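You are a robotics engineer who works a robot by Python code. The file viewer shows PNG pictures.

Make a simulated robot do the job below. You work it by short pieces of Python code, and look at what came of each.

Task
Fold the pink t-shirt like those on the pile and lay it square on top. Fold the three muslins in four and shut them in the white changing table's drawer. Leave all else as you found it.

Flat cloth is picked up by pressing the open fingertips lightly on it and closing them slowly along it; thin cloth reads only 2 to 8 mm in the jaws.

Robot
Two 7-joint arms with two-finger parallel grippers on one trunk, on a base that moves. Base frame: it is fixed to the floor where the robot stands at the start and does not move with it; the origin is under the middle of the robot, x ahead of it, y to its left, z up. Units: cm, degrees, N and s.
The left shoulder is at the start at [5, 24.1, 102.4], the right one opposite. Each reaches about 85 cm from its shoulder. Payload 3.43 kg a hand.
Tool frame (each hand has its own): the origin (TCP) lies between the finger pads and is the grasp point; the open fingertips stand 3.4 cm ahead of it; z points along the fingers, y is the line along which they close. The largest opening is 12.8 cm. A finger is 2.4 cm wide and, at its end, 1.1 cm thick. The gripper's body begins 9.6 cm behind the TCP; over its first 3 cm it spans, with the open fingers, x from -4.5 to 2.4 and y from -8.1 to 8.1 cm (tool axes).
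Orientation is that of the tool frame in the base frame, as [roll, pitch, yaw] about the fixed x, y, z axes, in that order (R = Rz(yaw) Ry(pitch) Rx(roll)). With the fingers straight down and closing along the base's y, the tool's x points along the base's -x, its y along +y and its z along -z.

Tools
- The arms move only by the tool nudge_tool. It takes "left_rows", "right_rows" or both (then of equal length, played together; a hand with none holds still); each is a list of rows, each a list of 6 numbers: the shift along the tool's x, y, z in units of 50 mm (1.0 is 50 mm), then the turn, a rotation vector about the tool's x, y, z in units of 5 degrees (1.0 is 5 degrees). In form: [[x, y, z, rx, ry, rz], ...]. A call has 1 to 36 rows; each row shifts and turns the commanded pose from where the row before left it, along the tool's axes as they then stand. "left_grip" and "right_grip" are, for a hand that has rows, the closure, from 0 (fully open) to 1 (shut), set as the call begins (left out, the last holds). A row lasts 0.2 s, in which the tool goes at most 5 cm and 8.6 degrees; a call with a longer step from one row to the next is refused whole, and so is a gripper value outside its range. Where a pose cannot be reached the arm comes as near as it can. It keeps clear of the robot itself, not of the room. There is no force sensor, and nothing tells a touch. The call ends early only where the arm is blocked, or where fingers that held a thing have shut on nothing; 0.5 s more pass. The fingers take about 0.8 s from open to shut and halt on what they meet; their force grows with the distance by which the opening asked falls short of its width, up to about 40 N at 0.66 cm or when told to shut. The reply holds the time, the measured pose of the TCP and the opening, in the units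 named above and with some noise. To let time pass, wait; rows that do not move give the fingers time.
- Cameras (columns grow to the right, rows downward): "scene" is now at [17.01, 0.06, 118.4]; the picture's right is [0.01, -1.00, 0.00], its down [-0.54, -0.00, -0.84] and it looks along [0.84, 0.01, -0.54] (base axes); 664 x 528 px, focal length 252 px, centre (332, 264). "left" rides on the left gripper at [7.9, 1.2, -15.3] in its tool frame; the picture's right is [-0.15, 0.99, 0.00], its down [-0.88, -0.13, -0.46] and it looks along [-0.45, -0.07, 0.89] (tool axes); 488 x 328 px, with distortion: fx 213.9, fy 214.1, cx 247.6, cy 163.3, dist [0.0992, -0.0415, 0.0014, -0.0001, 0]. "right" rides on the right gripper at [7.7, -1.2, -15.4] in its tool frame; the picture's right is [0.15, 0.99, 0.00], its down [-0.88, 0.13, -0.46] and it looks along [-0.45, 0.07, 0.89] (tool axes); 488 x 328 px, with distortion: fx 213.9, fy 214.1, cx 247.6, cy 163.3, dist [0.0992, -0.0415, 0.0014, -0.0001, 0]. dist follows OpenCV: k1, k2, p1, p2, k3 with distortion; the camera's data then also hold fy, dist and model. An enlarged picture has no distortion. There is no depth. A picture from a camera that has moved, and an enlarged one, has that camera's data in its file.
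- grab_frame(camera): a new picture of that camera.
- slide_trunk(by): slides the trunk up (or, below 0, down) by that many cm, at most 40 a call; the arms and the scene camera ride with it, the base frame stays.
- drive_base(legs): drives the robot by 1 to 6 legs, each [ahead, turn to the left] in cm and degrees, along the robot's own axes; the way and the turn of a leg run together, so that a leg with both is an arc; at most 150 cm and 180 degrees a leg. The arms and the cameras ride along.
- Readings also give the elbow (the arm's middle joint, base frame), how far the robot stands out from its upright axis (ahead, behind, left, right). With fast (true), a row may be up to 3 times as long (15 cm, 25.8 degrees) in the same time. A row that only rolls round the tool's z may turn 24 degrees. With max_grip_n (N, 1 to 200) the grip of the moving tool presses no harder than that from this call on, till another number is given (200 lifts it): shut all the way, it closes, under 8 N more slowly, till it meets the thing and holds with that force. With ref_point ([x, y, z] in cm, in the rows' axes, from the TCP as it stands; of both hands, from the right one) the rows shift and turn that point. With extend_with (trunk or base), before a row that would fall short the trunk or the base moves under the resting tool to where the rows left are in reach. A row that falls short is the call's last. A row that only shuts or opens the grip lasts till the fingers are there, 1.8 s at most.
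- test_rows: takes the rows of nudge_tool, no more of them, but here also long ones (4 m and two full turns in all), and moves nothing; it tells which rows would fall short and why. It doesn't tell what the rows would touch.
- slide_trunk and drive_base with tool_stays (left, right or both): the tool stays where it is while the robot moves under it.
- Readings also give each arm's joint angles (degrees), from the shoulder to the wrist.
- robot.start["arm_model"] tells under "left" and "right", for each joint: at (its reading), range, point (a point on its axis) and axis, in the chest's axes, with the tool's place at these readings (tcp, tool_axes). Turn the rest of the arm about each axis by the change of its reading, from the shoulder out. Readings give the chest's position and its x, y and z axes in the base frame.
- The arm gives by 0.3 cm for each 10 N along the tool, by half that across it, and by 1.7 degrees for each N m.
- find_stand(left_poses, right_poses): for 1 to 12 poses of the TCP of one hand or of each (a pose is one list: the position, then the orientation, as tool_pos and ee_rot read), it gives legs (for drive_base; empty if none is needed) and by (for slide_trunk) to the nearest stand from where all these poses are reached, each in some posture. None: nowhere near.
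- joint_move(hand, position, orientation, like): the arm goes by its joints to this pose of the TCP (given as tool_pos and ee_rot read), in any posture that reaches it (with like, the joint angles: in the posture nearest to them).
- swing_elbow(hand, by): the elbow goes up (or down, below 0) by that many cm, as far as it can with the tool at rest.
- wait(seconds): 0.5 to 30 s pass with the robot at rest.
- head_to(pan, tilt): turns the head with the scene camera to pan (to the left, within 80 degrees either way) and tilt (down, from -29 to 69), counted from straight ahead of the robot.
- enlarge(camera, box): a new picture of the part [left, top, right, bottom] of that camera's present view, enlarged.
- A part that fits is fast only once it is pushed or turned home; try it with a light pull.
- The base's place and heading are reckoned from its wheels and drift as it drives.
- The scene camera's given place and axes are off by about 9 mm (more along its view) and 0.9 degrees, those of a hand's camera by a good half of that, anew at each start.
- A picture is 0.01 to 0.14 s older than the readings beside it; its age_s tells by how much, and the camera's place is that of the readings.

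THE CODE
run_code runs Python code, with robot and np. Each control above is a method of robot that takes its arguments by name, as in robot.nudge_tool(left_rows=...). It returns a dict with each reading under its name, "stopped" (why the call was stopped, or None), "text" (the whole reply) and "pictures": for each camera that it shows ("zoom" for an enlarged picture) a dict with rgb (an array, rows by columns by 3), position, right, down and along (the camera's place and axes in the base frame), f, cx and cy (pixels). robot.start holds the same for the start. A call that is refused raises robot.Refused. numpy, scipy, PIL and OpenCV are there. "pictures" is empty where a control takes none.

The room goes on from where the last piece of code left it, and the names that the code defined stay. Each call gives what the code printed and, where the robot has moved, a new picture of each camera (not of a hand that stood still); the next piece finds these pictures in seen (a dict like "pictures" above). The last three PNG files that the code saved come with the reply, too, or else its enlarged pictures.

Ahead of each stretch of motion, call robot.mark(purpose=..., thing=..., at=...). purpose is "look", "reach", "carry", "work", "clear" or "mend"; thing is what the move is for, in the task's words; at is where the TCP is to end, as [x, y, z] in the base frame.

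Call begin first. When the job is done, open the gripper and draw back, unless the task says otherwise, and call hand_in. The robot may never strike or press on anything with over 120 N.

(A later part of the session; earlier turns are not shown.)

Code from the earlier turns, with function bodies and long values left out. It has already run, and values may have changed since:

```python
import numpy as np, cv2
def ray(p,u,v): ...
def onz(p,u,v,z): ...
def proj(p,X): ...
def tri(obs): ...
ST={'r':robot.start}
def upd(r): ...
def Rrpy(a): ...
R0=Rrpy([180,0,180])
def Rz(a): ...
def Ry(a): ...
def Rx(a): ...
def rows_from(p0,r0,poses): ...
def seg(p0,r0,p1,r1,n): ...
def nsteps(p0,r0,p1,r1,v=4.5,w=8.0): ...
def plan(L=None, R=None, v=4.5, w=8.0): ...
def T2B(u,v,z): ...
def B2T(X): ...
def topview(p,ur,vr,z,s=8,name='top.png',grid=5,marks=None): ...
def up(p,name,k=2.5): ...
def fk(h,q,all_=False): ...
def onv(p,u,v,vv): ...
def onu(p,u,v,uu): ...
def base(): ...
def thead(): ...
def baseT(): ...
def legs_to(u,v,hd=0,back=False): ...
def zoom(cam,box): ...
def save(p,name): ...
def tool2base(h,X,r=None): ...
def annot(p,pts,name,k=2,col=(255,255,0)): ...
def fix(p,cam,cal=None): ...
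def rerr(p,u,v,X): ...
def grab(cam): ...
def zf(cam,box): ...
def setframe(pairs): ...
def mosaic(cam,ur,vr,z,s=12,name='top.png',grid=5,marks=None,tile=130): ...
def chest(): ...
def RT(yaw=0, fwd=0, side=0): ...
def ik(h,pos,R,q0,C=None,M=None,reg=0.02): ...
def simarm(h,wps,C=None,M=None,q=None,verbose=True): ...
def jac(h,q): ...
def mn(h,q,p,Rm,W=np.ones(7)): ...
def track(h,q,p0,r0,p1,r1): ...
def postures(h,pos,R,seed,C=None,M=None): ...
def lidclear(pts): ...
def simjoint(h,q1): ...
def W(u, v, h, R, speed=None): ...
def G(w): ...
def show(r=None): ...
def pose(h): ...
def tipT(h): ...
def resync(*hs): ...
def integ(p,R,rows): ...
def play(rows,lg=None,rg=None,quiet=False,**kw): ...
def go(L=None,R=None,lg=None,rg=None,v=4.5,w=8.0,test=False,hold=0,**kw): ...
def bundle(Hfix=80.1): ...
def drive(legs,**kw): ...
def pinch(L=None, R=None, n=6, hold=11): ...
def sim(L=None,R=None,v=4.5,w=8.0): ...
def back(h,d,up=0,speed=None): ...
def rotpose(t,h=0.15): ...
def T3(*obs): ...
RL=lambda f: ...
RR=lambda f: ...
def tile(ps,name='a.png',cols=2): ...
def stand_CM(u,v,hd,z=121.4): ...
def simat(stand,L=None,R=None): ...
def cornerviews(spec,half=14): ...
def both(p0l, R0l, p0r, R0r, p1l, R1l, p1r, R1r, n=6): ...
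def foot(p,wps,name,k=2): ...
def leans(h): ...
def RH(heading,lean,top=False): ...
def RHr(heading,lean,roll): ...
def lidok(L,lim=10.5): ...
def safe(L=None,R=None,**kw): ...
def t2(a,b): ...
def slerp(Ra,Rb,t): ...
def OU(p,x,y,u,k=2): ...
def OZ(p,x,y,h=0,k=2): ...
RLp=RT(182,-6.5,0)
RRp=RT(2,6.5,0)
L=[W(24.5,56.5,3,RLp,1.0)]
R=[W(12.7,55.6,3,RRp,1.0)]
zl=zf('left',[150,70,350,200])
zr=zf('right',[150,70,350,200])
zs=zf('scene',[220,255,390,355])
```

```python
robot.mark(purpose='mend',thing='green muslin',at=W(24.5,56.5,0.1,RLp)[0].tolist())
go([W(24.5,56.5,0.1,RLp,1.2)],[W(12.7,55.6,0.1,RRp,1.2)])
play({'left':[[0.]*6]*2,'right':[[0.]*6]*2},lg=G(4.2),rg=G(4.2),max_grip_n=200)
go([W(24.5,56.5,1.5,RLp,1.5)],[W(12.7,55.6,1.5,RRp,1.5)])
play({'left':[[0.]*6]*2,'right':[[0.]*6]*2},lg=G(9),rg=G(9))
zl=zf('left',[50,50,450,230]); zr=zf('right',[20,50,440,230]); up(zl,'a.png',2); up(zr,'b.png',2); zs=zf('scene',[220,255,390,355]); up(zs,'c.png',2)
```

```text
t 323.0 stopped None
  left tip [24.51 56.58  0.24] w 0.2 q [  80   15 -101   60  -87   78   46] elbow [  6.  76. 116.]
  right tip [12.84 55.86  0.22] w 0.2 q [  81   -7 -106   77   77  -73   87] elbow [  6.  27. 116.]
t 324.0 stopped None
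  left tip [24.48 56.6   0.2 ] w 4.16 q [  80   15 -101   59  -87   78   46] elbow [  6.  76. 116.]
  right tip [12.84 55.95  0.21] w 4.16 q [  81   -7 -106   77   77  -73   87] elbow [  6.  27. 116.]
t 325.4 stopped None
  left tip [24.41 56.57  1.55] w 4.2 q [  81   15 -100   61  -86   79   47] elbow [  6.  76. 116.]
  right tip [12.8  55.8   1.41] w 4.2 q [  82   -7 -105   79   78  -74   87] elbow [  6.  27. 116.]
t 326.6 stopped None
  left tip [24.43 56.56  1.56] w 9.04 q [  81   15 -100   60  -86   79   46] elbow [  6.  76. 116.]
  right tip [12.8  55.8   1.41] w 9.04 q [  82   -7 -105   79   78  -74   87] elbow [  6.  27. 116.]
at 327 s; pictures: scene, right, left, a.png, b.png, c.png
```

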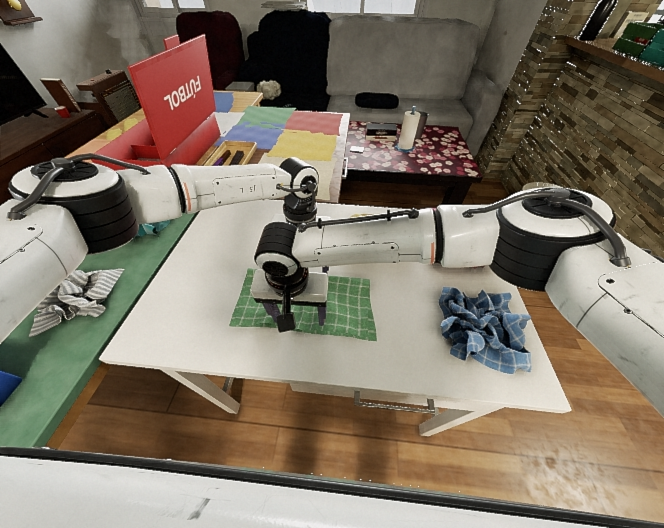

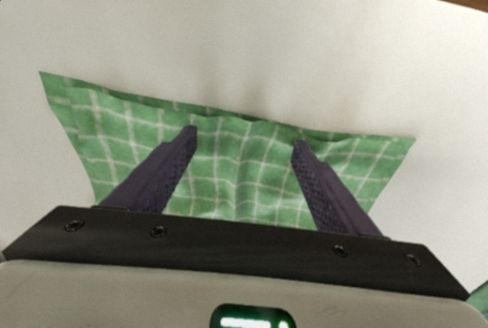

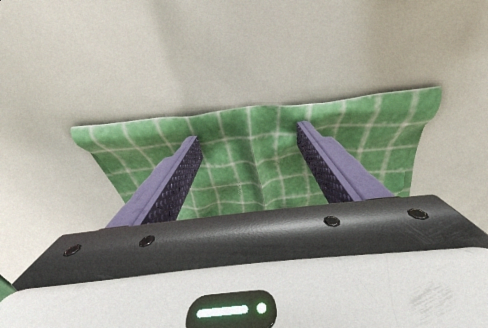

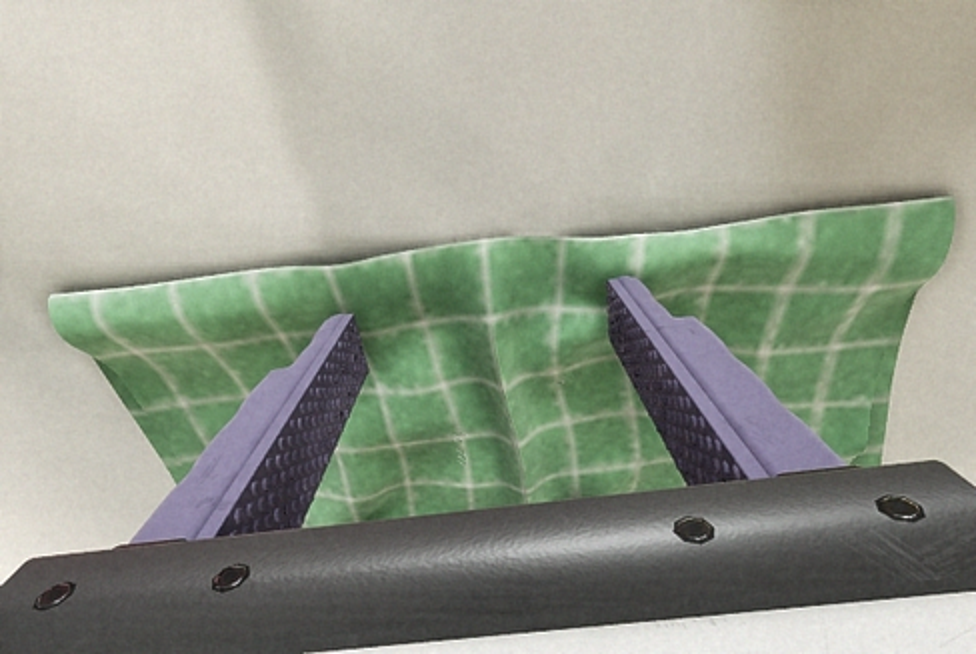

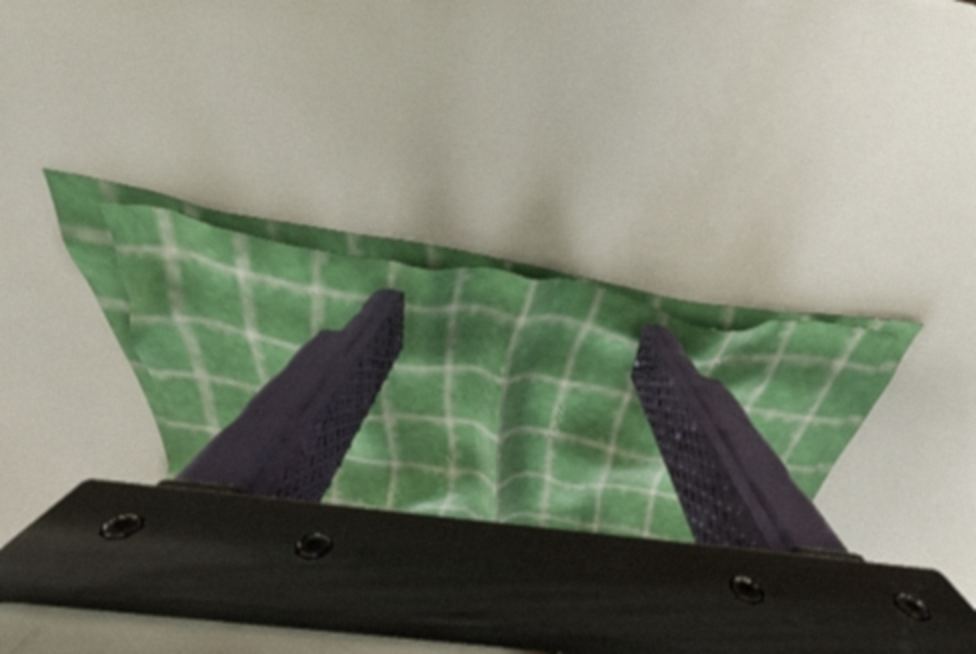

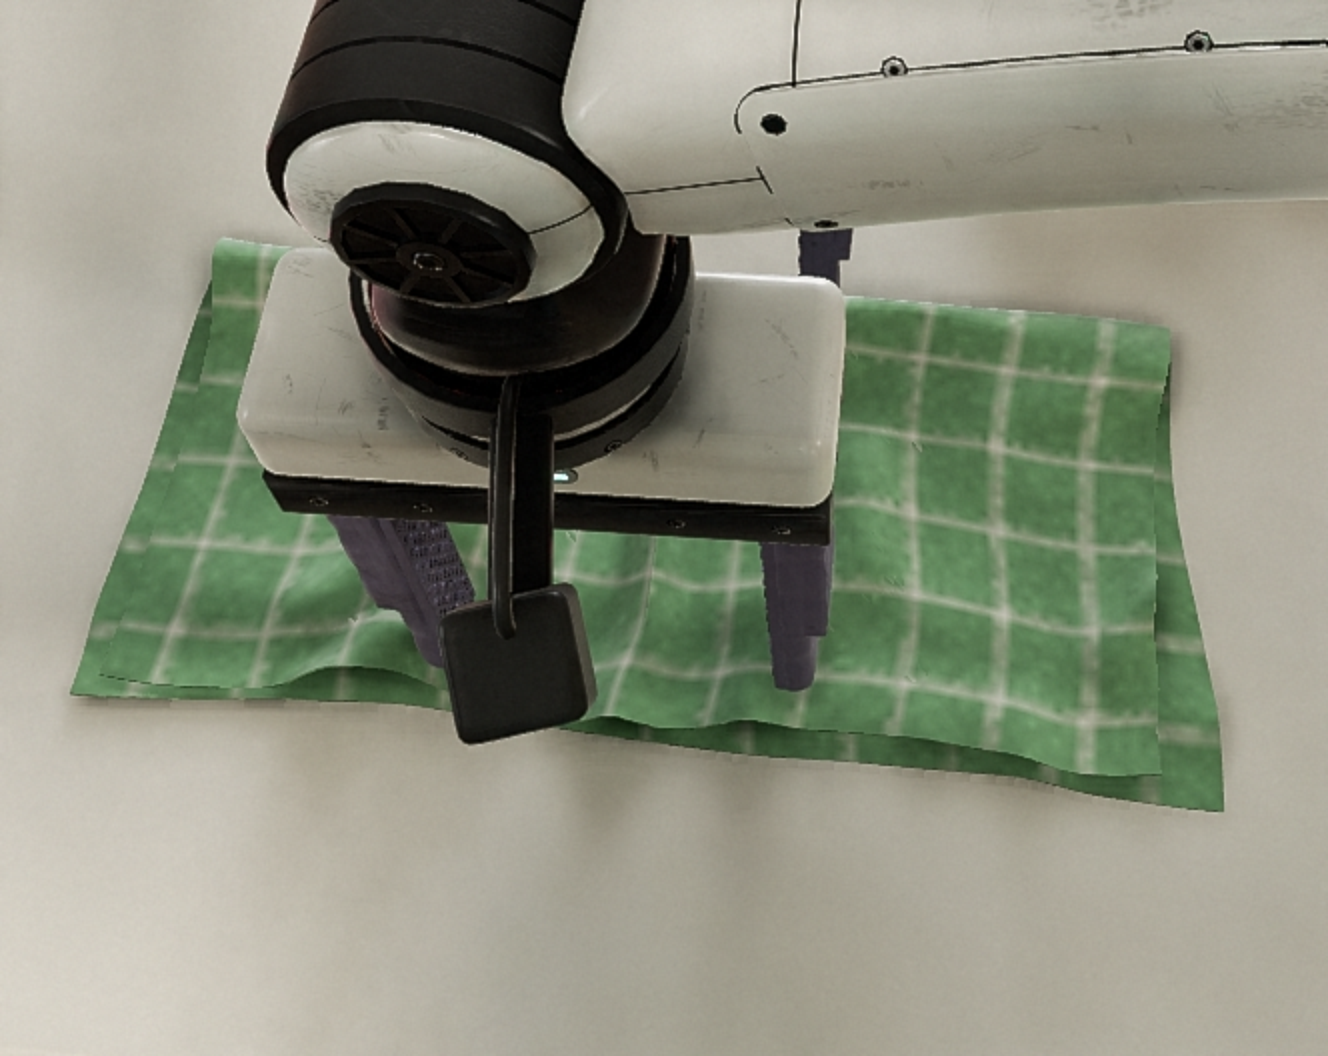

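```python
zr=zf('right',[160,80,340,170]); up(zr,'a.png',2.5)
for x in (11.3,):
    foot(zr,[(W(x,55.6,0.15,RT(0,4.5,0)),9)],'a.png',2.5)
zs=zf('scene',[250,305,350,345]); foot(zs,[(W(11.3,55.6,0.15,RT(0,4.5,0)),9)],'b.png',1.5)
```

```text
at 327 s; pictures: a.png, b.png
```

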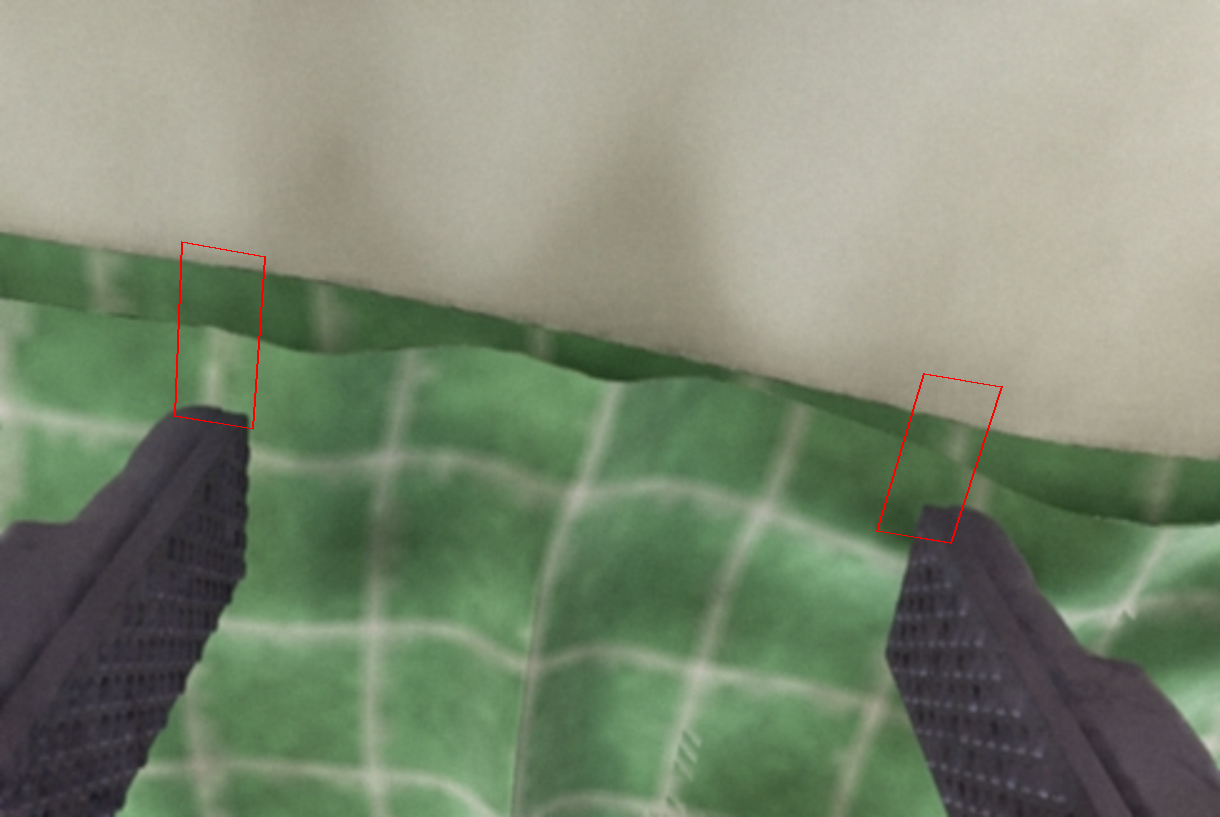

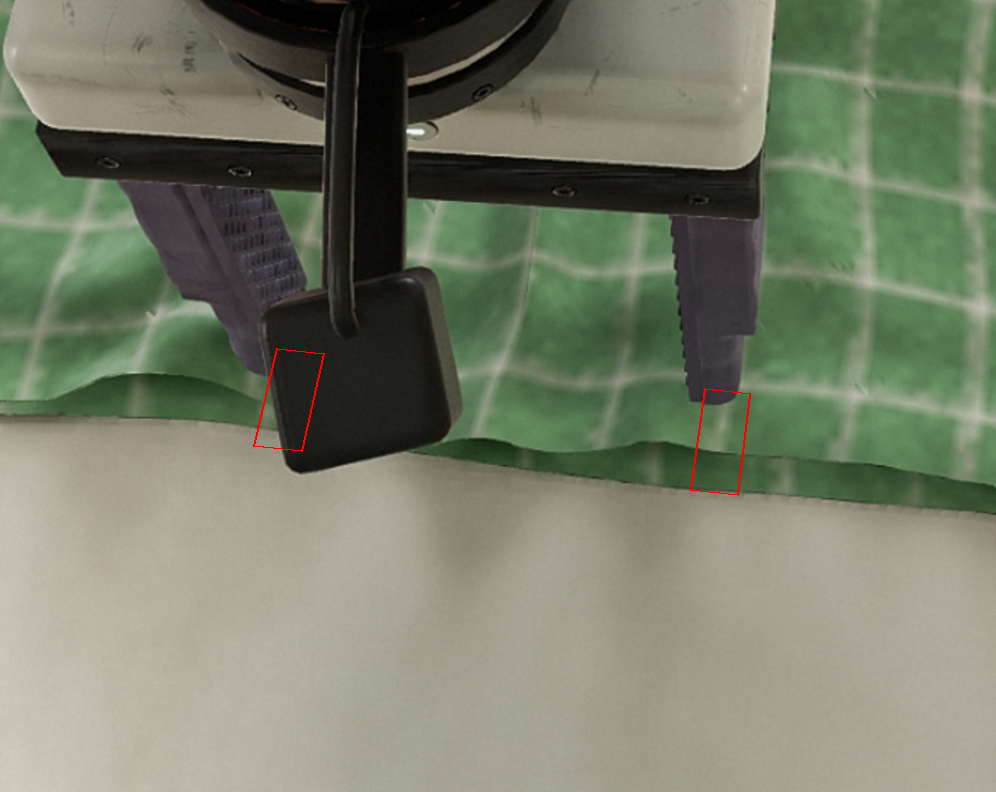

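```python
RLp=RT(180,-4.5,0); RRp=RT(-1.5,4.5,0)
L=[W(24.9,56.4,0.7,RLp,1.0),W(24.9,56.4,-0.05,RLp,0.4)]; R=[W(11.4,55.4,0.7,RRp,1.0),W(11.4,55.4,-0.08,RRp,0.4)]
robot.mark(purpose='reach',thing='green muslin',at=L[-1][0].tolist())
if safe(L,R):
    go(L,R)
    play({'left':[[0.]*6]*9,'right':[[0.]*6]*9},lg=G(4.5),rg=G(4.5),max_grip_n=15)
    zl=zf('left',[130,60,370,210]); zr=zf('right',[130,60,370,210]); up(zl,'a.png',2); up(zr,'b.png',2); zs=zf('scene',[220,255,390,355]); up(zs,'c.png',2)
```

```text
4 rows: every row is in reach
t 327.9 stopped None
  left tip [24.86 56.47  0.15] w 9.04 q [  80   16 -101   62  -89   76   46] elbow [  6.  76. 116.]
  right tip [11.52 55.61  0.1 ] w 9.04 q [  80   -7 -105   78   78  -74   90] elbow [  6.  27. 116.]
t 333.0 stopped None
  left tip [24.83 56.47  0.14] w 4.36 q [  80   16 -101   62  -89   76   46] elbow [  6.  76. 116.]
  right tip [11.55 55.66  0.11] w 4.44 q [  80   -7 -105   78   78  -74   91] elbow [  6.  27. 115.]
at 333 s; pictures: scene, right, left, a.png, b.png, c.png
```

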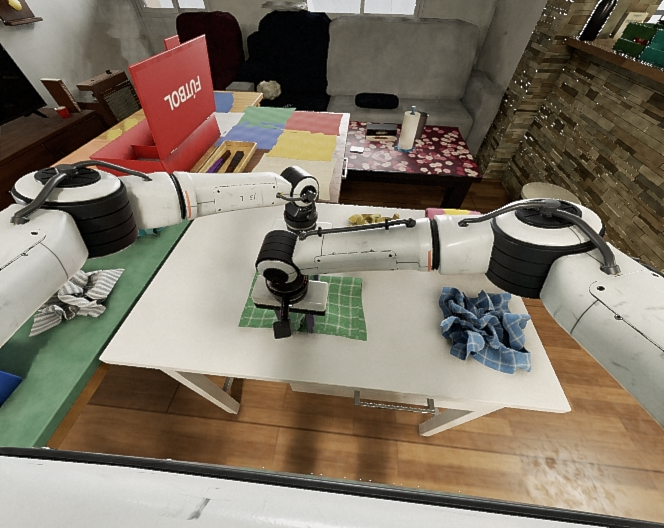

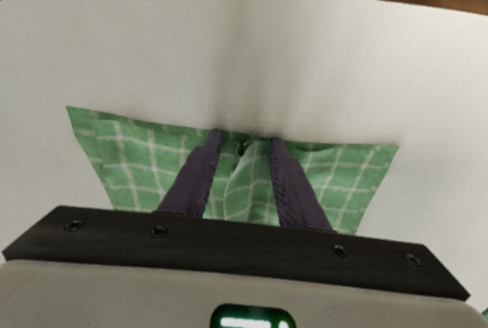

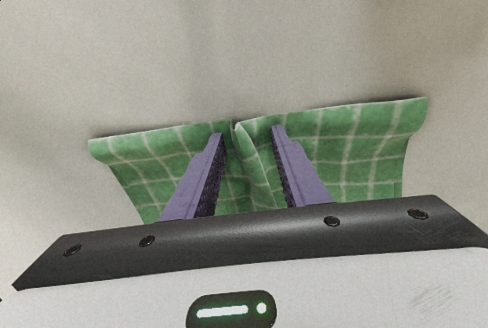

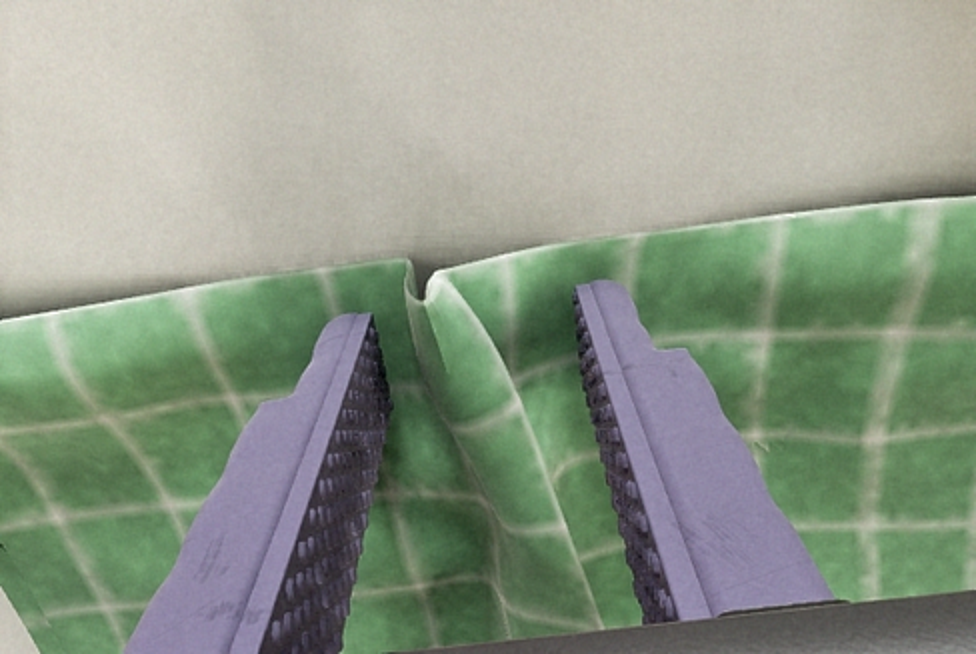

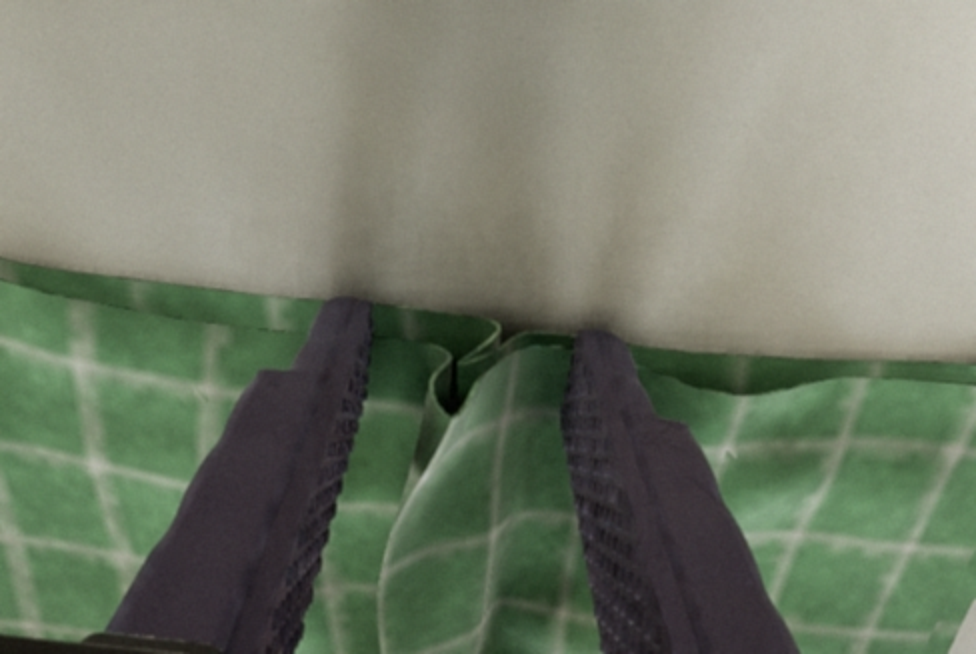

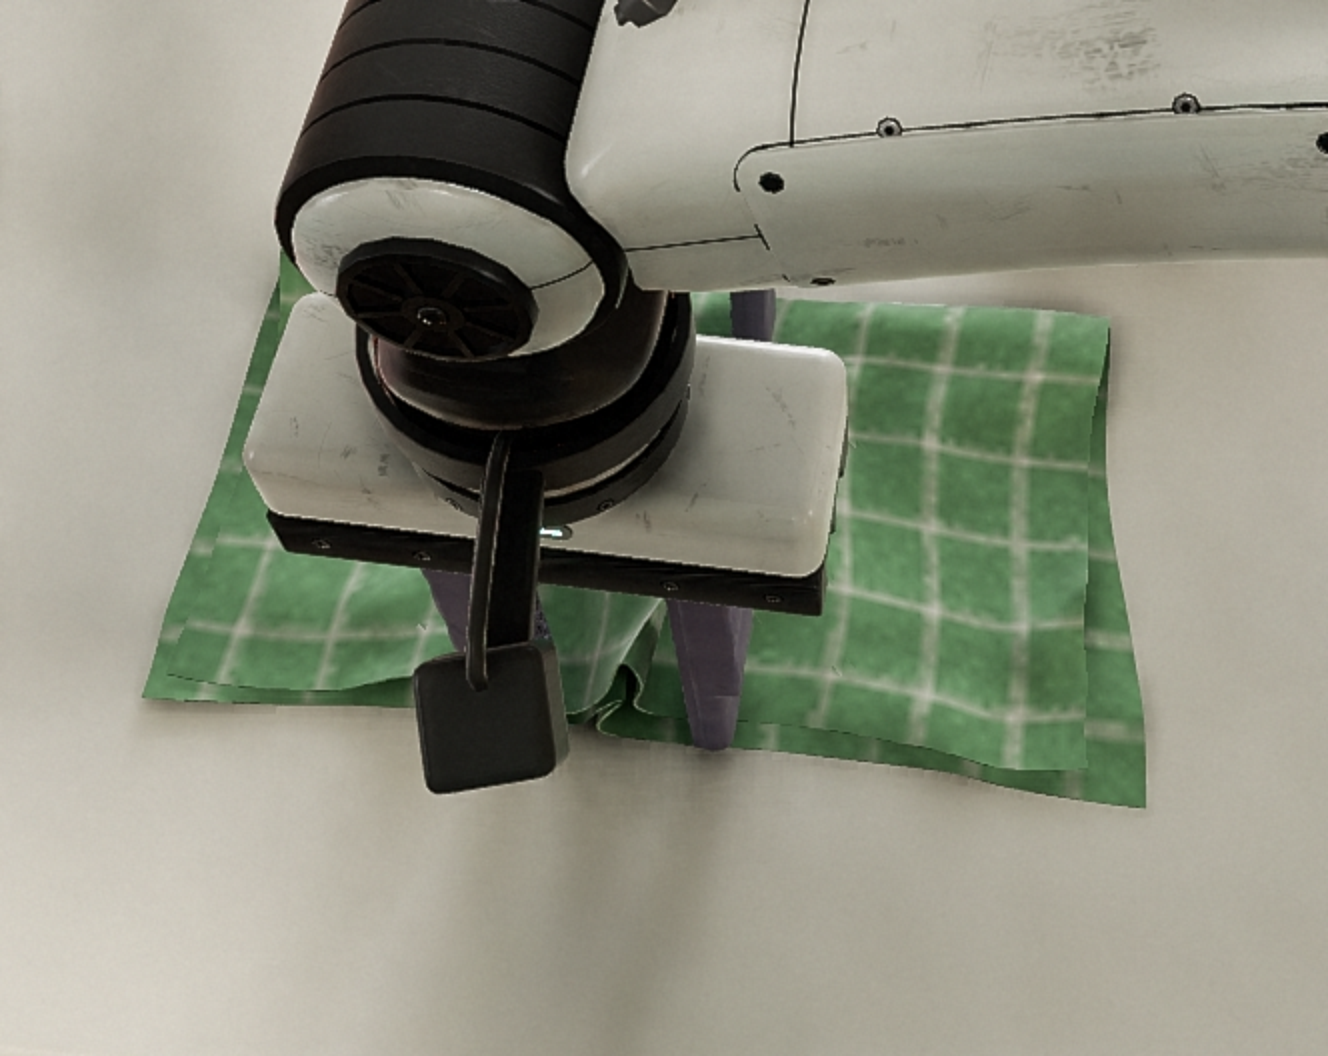

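```python
pinch(True,True,n=20,hold=10)
zl=zf('left',[170,80,330,200]); zr=zf('right',[170,80,330,200]); up(zl,'a.png',2); up(zr,'b.png',2); zs=zf('scene',[250,290,350,350]); up(zs,'c.png',1.5)
```

```text
t 337.2 stopped None
  left tip [24.76 56.41  0.15] w 0.96 q [  80   16 -101   62  -89   76   46] elbow [  6.  76. 116.]
  right tip [11.57 55.71  0.11] w 0.32 q [  80   -6 -105   79   77  -74   91] elbow [  6.  27. 115.]
at 337 s; pictures: scene, right, left, a.png, b.png, c.png
```

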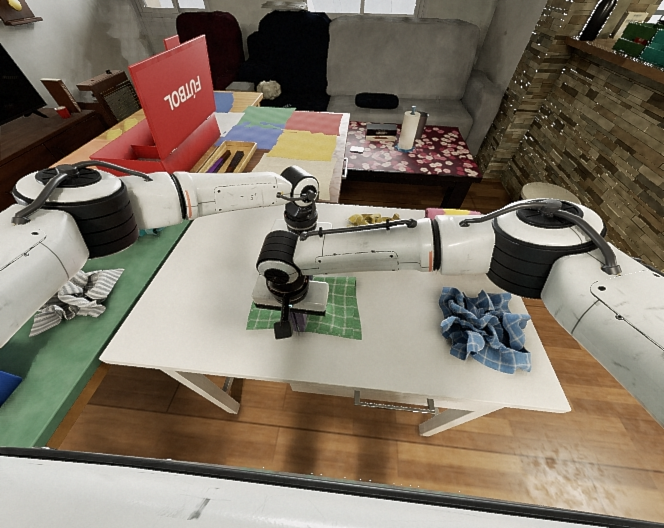

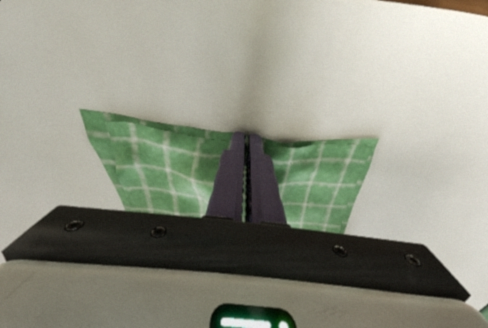

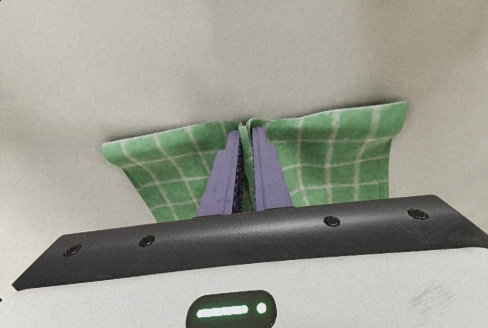

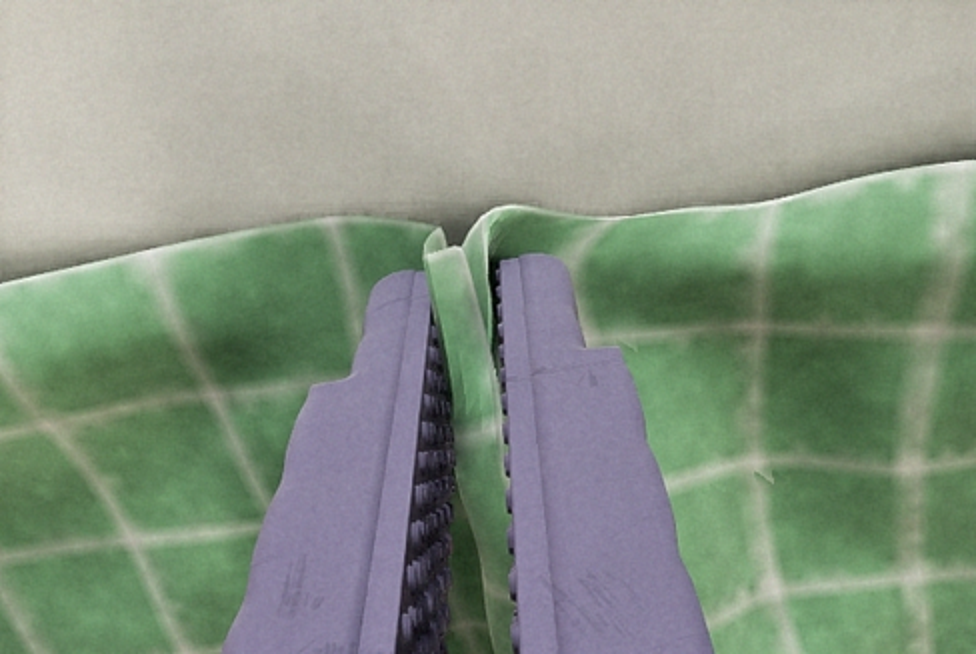

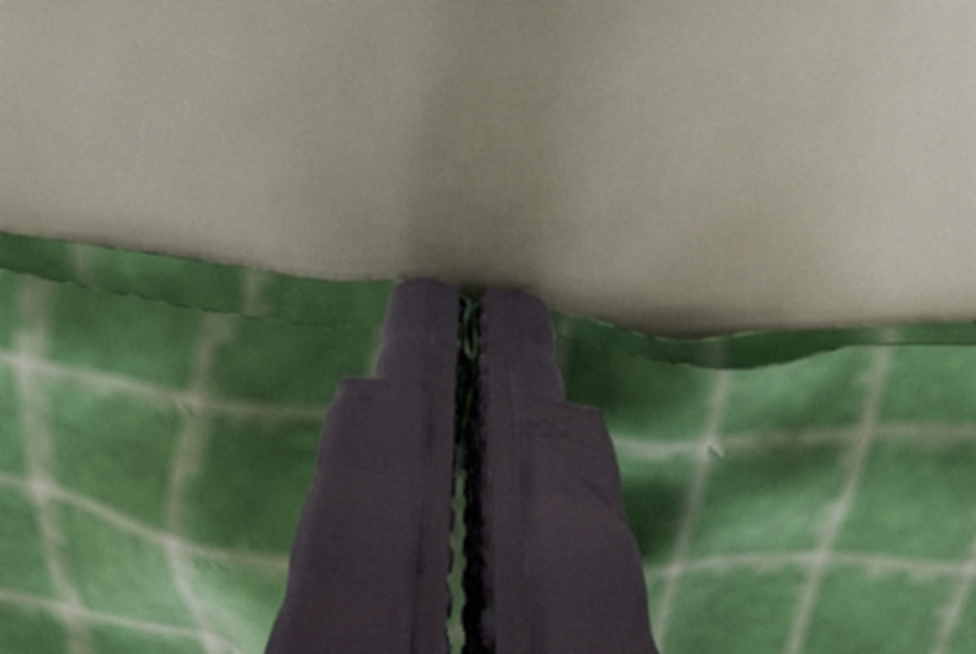

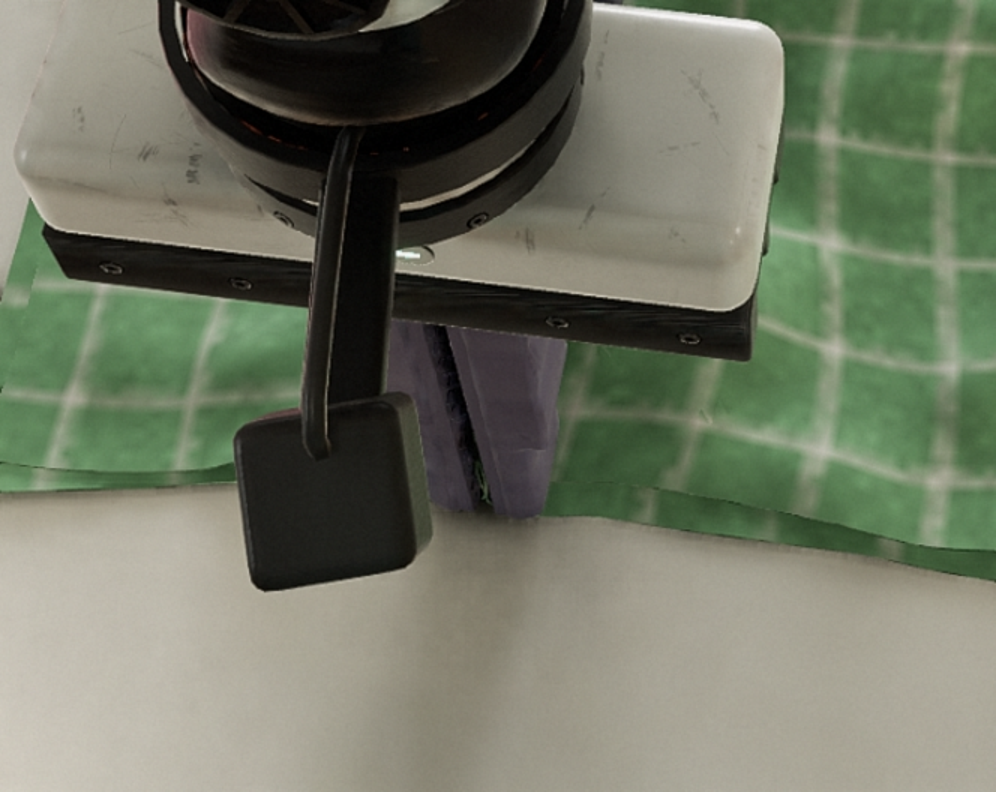

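```python
play({'left':[[0.]*6]*2,'right':[[0.]*6]*2},lg=1,rg=1,max_grip_n=200)
if ST['r']['left_gripper_width']<0.7:
    L=[W(24.9,56.4,3,RLp,1.5),W(24.7,56.4,9,RLp,2)]; R=[W(11.4,55.5,3,RRp,1.5),W(11.2,55.5,9,RRp,2)]
    robot.mark(purpose='work',thing='green muslin',at=L[-1][0].tolist())
    go(L,R)
zl=zf('left',[130,50,370,210]); zr=zf('right',[130,50,370,210]); up(zl,'a.png',2); up(zr,'b.png',2); zs=zf('scene',[220,255,390,355]); up(zs,'c.png',1.5)
```

```text
t 338.3 stopped None
  left tip [24.76 56.41  0.15] w 0.36 q [  80   16 -101   62  -88   76   46] elbow [  6.  76. 116.]
  right tip [11.6  55.67  0.11] w 0.32 q [  80   -7 -105   78   77  -74   90] elbow [  6.  27. 115.]
t 340.3 stopped None
  left tip [24.57 56.41  9.05] w 0.32 q [ 88  19 -98  69 -85  84  49] elbow [  6.  78. 120.]
  right tip [11.32 55.69  8.98] w 0.32 q [ 88  -5 -98  84  84 -82  92] elbow [  7.  26. 120.]
at 341 s; pictures: scene, right, left, a.png, b.png, c.png
```

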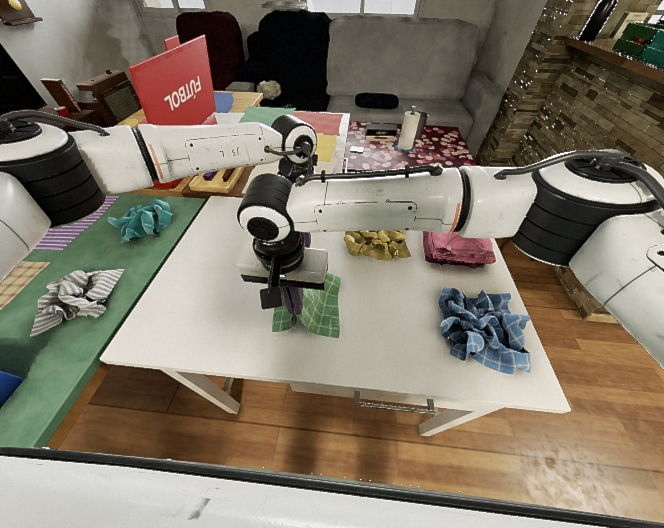

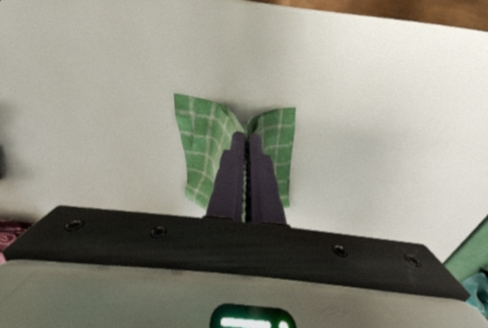

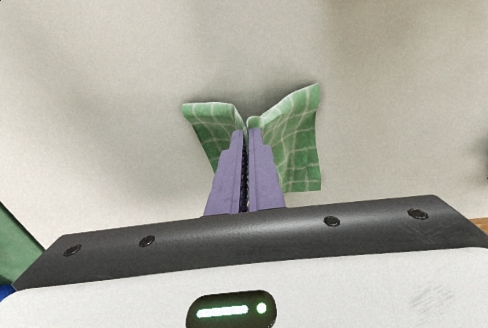

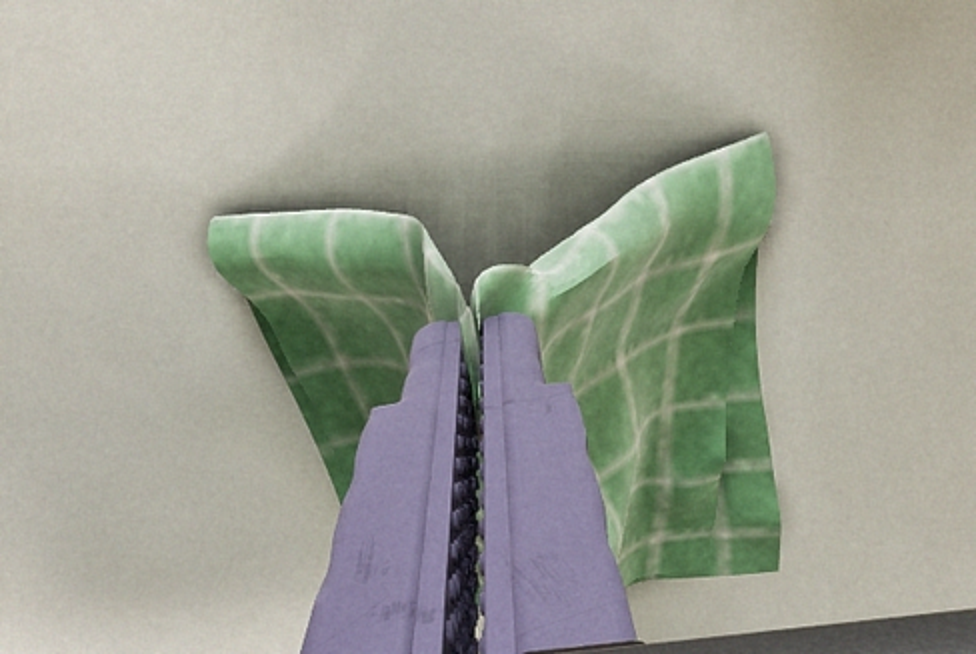

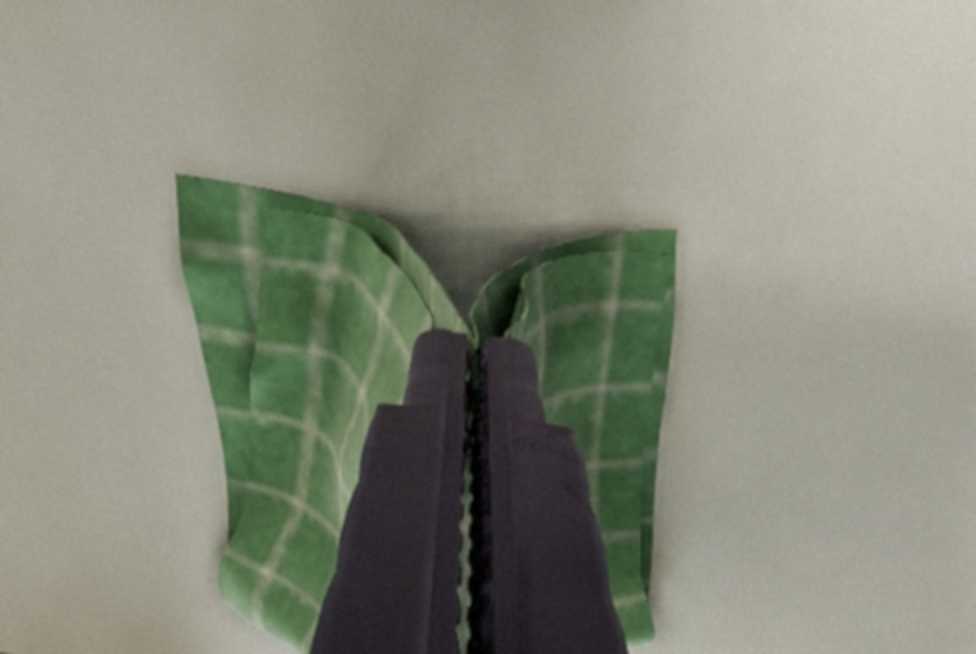

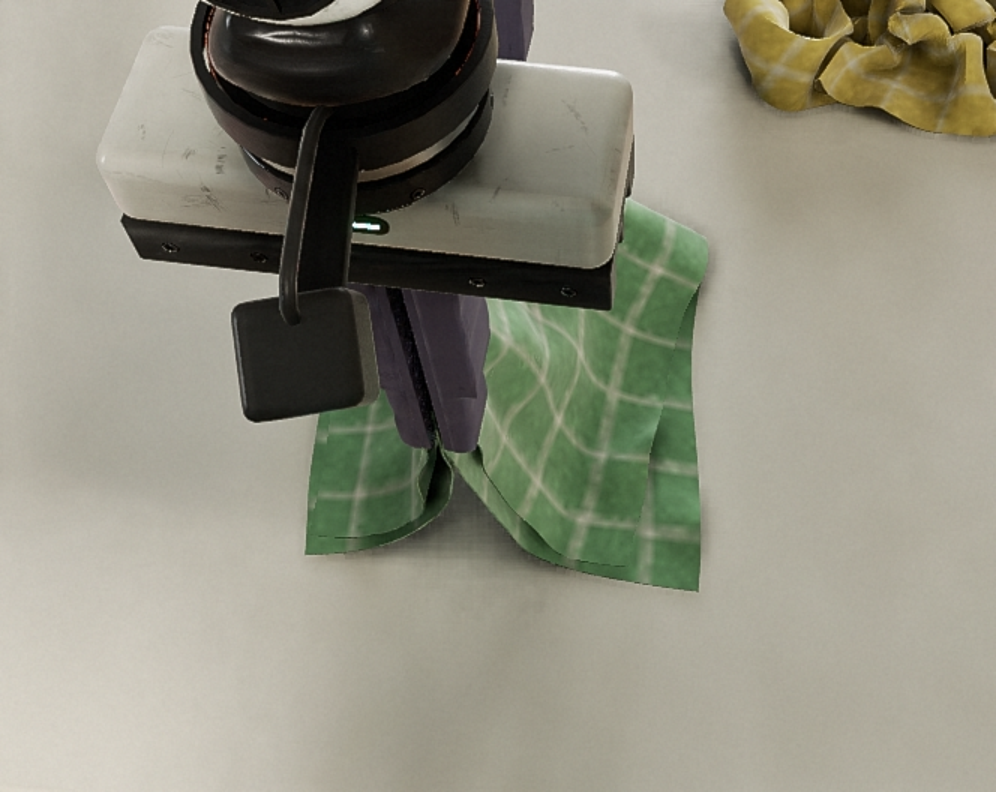

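```python
def pair(u,v,h,rot,sep,tilt,lean=0,speed=3,dh=0):
    # two hands, cameras outward; rot=0: left hand far; rot=90: left hand on the left. lean>0: fingers point along the closing axis toward +u (at rot 90)
    a=np.array([np.cos(np.radians(rot)),np.sin(np.radians(rot))])
    B=Rz(thead()+rot-90)
    Rl_=B*Ry(-lean)*Rx(-tilt)*Rz(270)*R0; Rr_=B*Ry(-lean)*Rx(tilt)*Rz(90)*R0
    return W(u+a[0]*sep/2,v+a[1]*sep/2,h+dh,Rl_,speed),W(u-a[0]*sep/2,v-a[1]*sep/2,h-dh,Rr_,speed)
def pairs(lst): 
    P=[pair(*x) for x in lst]; return [p[0] for p in P],[p[1] for p in P]
sep=13.4
L,R=pairs([(17.5,56,15,6,sep,4.5,0,2.5),(14,56.5,18,28,sep,4.5,0,3),(8,57,18,52,sep,4.5,-3,3),(2,57.5,18,72,sep,4.5,-6,3),(-4,58,17.5,87,sep,4.5,-8,2)])
L2,R2=pairs([(-4,58,10,87,sep,4.5,-8),(8,58,7,87,sep,4.5,-12),(16,58,3,88,sep,4.5,-20)])
sim(L+L2,R+R2)
if safe(L,R):
    robot.mark(purpose='work',thing='green muslin',at=L[-1][0].tolist())
    go(L,R,hold=1,w=7)
    zl=zf('left',[150,30,350,190]); zr=zf('right',[150,30,350,190]); up(zl,'a.png',2); up(zr,'b.png',2)
```

```text
l [24.4 56.7 98.5] q [ 94  21 -96  72 -82  90  56] err 0.0 elbow [  6.  79. 123.] wrist [ 26.  57. 122.] lid 30.4
l [ 20.2  59.8 101.5] q [ 98  32 -95  88 -79  90  84] err 0.0 elbow [  3.  84. 125.] wrist [ 22.  61. 125.] lid 26.5
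l [ 12.4  62.4 101.5] q [100  43 -96 108 -78  89 116] err 0.0 elbow [ -0.  89. 126.] wrist [ 15.  63. 125.] lid 22.3
l [  4.5  64.  101.5] q [102  52 -97 125 -75  88 144] err 0.0 elbow [ -4.  93. 126.] wrist [  7.  65. 125.] lid 19.6
l [ -3.2  64.9 101. ] q [104  61 -98 140 -74  85 166] err 0.0 elbow [ -8.  96. 125.] wrist [  0.  67. 124.] lid 17.8
l [-3.2 64.9 93.5] q [  94   60 -106  140  -90   78  166] err 0.0 elbow [ -7.  95. 122.] wrist [  0.  67. 117.] lid 15.2
l [ 9.1 64.9 90.4] q [  90   47 -105  108  -82   78  146] err 0.0 elbow [ -2.  91. 121.] wrist [ 14.  67. 113.] lid 15.5
l [17.4 64.9 86.3] q [  84   32 -105   73  -74   84  128] err 0.0 elbow [  3.  84. 118.] wrist [ 26.  67. 108.] lid 18.6
r [10.6 55.3 98.5] q [ 93  -3 -93  87  89 -87  85] err 0.0 elbow [  7.  25. 123.] wrist [  9.  55. 122.] 
r [  7.8  53.2 101.5] q [ 96   2 -89  97  92 -88  68] err 0.0 elbow [  7.  22. 125.] wrist [  6.  52. 125.] 
r [  3.9  51.4 101.5] q [ 94   7 -87 108  93 -87  49] err 0.0 elbow [  7.  19. 124.] wrist [  4.  49. 125.] 
r [  0.2  50.8 101.5] q [ 92   9 -85 112  96 -87  32] err 0.0 elbow [  7.  19. 123.] wrist [  2.  48. 125.] 
r [ -3.9  51.  101. ] q [ 90   6 -85 115  98 -87  23] err 0.0 elbow [  7.  20. 122.] wrist [ -1.  49. 124.] 
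r [-3.9 51.  93.5] q [ 83   6 -94 115  88 -81  22] err 0.0 elbow [  7.  20. 118.] wrist [ -1.  49. 117.] 
r [ 8.3 51.  90.4] q [ 81   7 -94  88  93 -82  -6] err 0.0 elbow [  7.  20. 116.] wrist [ 13.  49. 113.] 
r [16.9 51.  86.3] q [ 76  -5 -93  48  99 -87 -35] err 0.0 elbow [  6.  26. 114.] wrist [ 25.  49. 108.] 
17 rows: every row is in reach
t 345.5 stopped None
  left tip [-3.73 64.72 17.57] w 0.32 q [105  60 -98 140 -73  85 166] elbow [ -8.  96. 126.]
  right tip [-4.28 51.54 17.36] w 0.32 q [ 90   6 -85 115  98 -87  23] elbow [  7.  20. 122.]
at 346 s; pictures: scene, right, left, a.png, b.png
```

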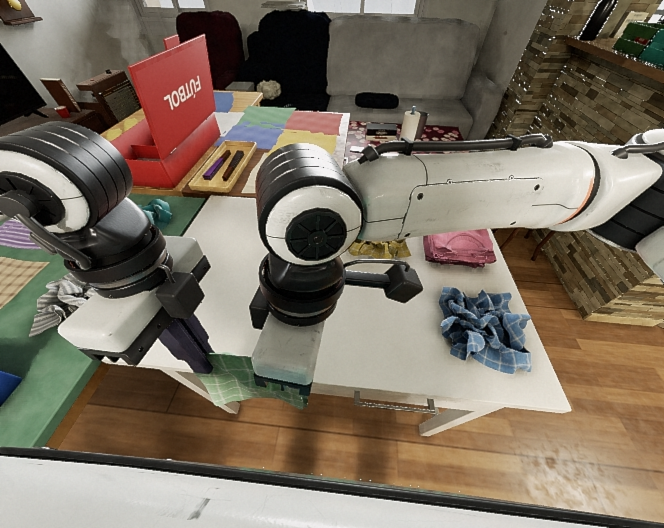

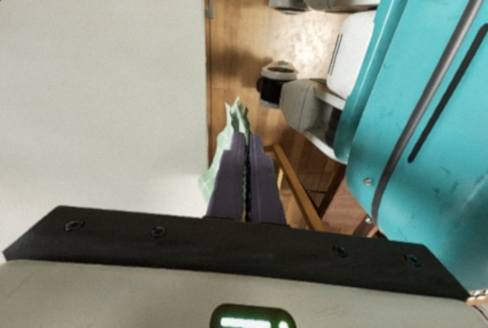

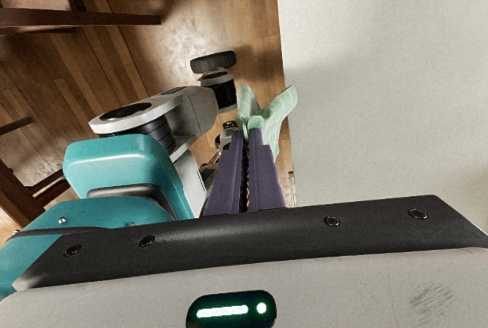

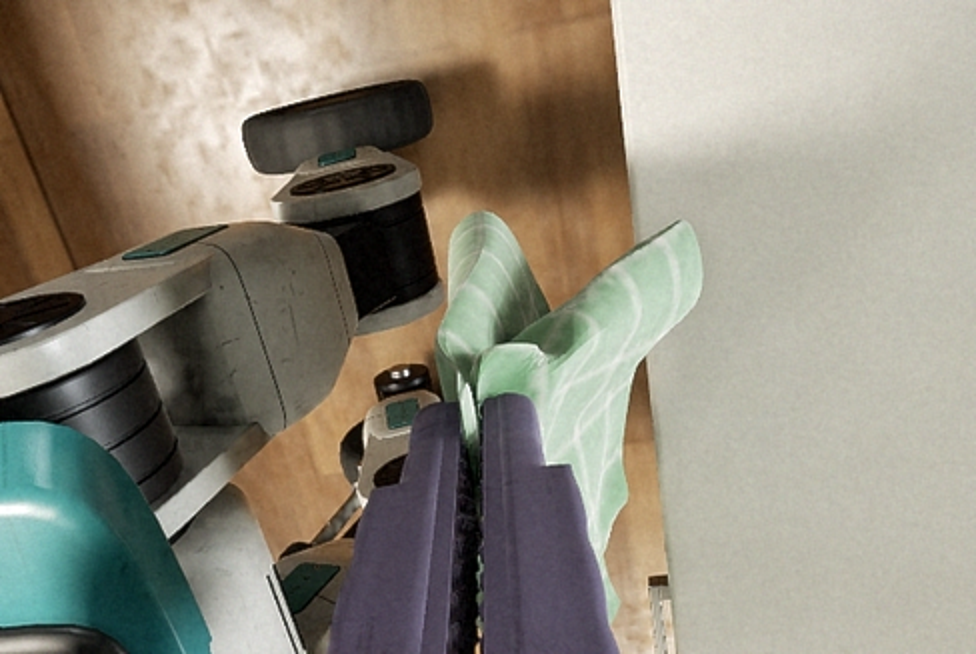

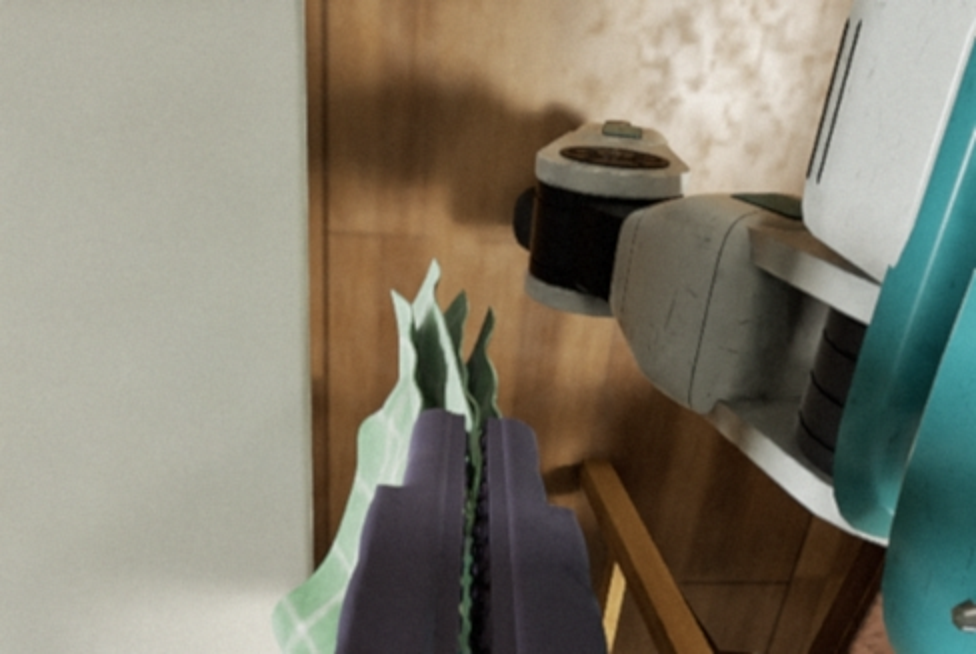

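```python
print(T3((zl,690/2,228/2),(zr,280/2,630/2)))
for a in [(432,260),(393,290),(462,292),(490,308)]:
    print(a, onu(zr,a[0]/2,a[1]/2,-3).round(1), B2T(onv(zr,a[0]/2,a[1]/2,50.3)) if 0 else '')
L,R=pairs([(-6.8,58,15.5,87,sep,4.5,-15,1.5),(-6.5,58,9.5,87,sep,4.5,-15,2),(-2,58,7.5,87,sep,4.5,-13,2),(8,58,6.5,87,sep,4.5,-14,2),(16,58,3.5,89,sep,4.5,-20,2),(18,58,2.2,90,sep,4.5,-22,1.2)])
sim(L,R); print(safe(L,R))
```

```text
(array([ 1.23, 65.64,  5.35]), 0.34)
(432, 260) [-3.  46.7 99.4] 
(393, 290) [-3.  50.4 88.7] 
(462, 292) [ -3.   46.  103.5] 
(490, 308) [ -3.   45.4 105.8] 
l [-5.6 64.9 98.9] q [ 101   60 -101  140  -72   84  165] err 0.0 elbow [ -7.  95. 124.] wrist [  1.  66. 122.] lid 17.0
l [-5.3 64.9 92.9] q [  93   58 -108  138  -84   78  164] err 0.0 elbow [ -6.  95. 122.] wrist [  1.  66. 116.] lid 15.2
l [-0.9 64.9 90.9] q [  91   56 -108  130  -86   77  159] err 0.0 elbow [ -5.  94. 121.] wrist [  5.  66. 114.] lid 15.2
l [ 9.2 64.9 89.9] q [  90   46 -106  106  -80   79  144] err 0.0 elbow [ -1.  91. 121.] wrist [ 15.  66. 113.] lid 15.7
l [17.3 64.9 86.8] q [  85   32 -105   75  -73   84  129] err 0.0 elbow [  3.  85. 118.] wrist [ 25.  67. 109.] lid 18.9
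l [19.3 65.  85.4] q [  82   27 -105   63  -71   86  124] err 0.0 elbow [  4.  82. 117.] wrist [ 28.  67. 107.] lid 25.0
r [-6.3 51.  98.9] q [ 86   7 -86 115 100 -85  22] err 0.0 elbow [  7.  20. 119.] wrist [ -0.  49. 122.] 
r [-6.  51.  92.9] q [ 80   7 -93 113  92 -80  19] err 0.0 elbow [  7.  20. 116.] wrist [ -0.  49. 116.] 
r [-1.6 51.  90.9] q [ 80   8 -95 107  90 -80  12] err 0.0 elbow [  7.  19. 116.] wrist [  4.  49. 114.] 
r [ 8.5 51.  89.9] q [ 80   7 -93  85  95 -82  -8] err 0.0 elbow [  7.  20. 116.] wrist [ 14.  49. 113.] 
r [17.  51.  86.8] q [ 77  -5 -92  47 100 -88 -36] err 0.0 elbow [  6.  26. 114.] wrist [ 25.  49. 109.] 
r [19.3 51.  85.4] q [ 75 -16 -92  24 100 -92 -50] err 0.0 elbow [  5.  32. 114.] wrist [ 28.  49. 107.] 
24 rows: every row is in reach
True
at 348 s; pictures: scene
```

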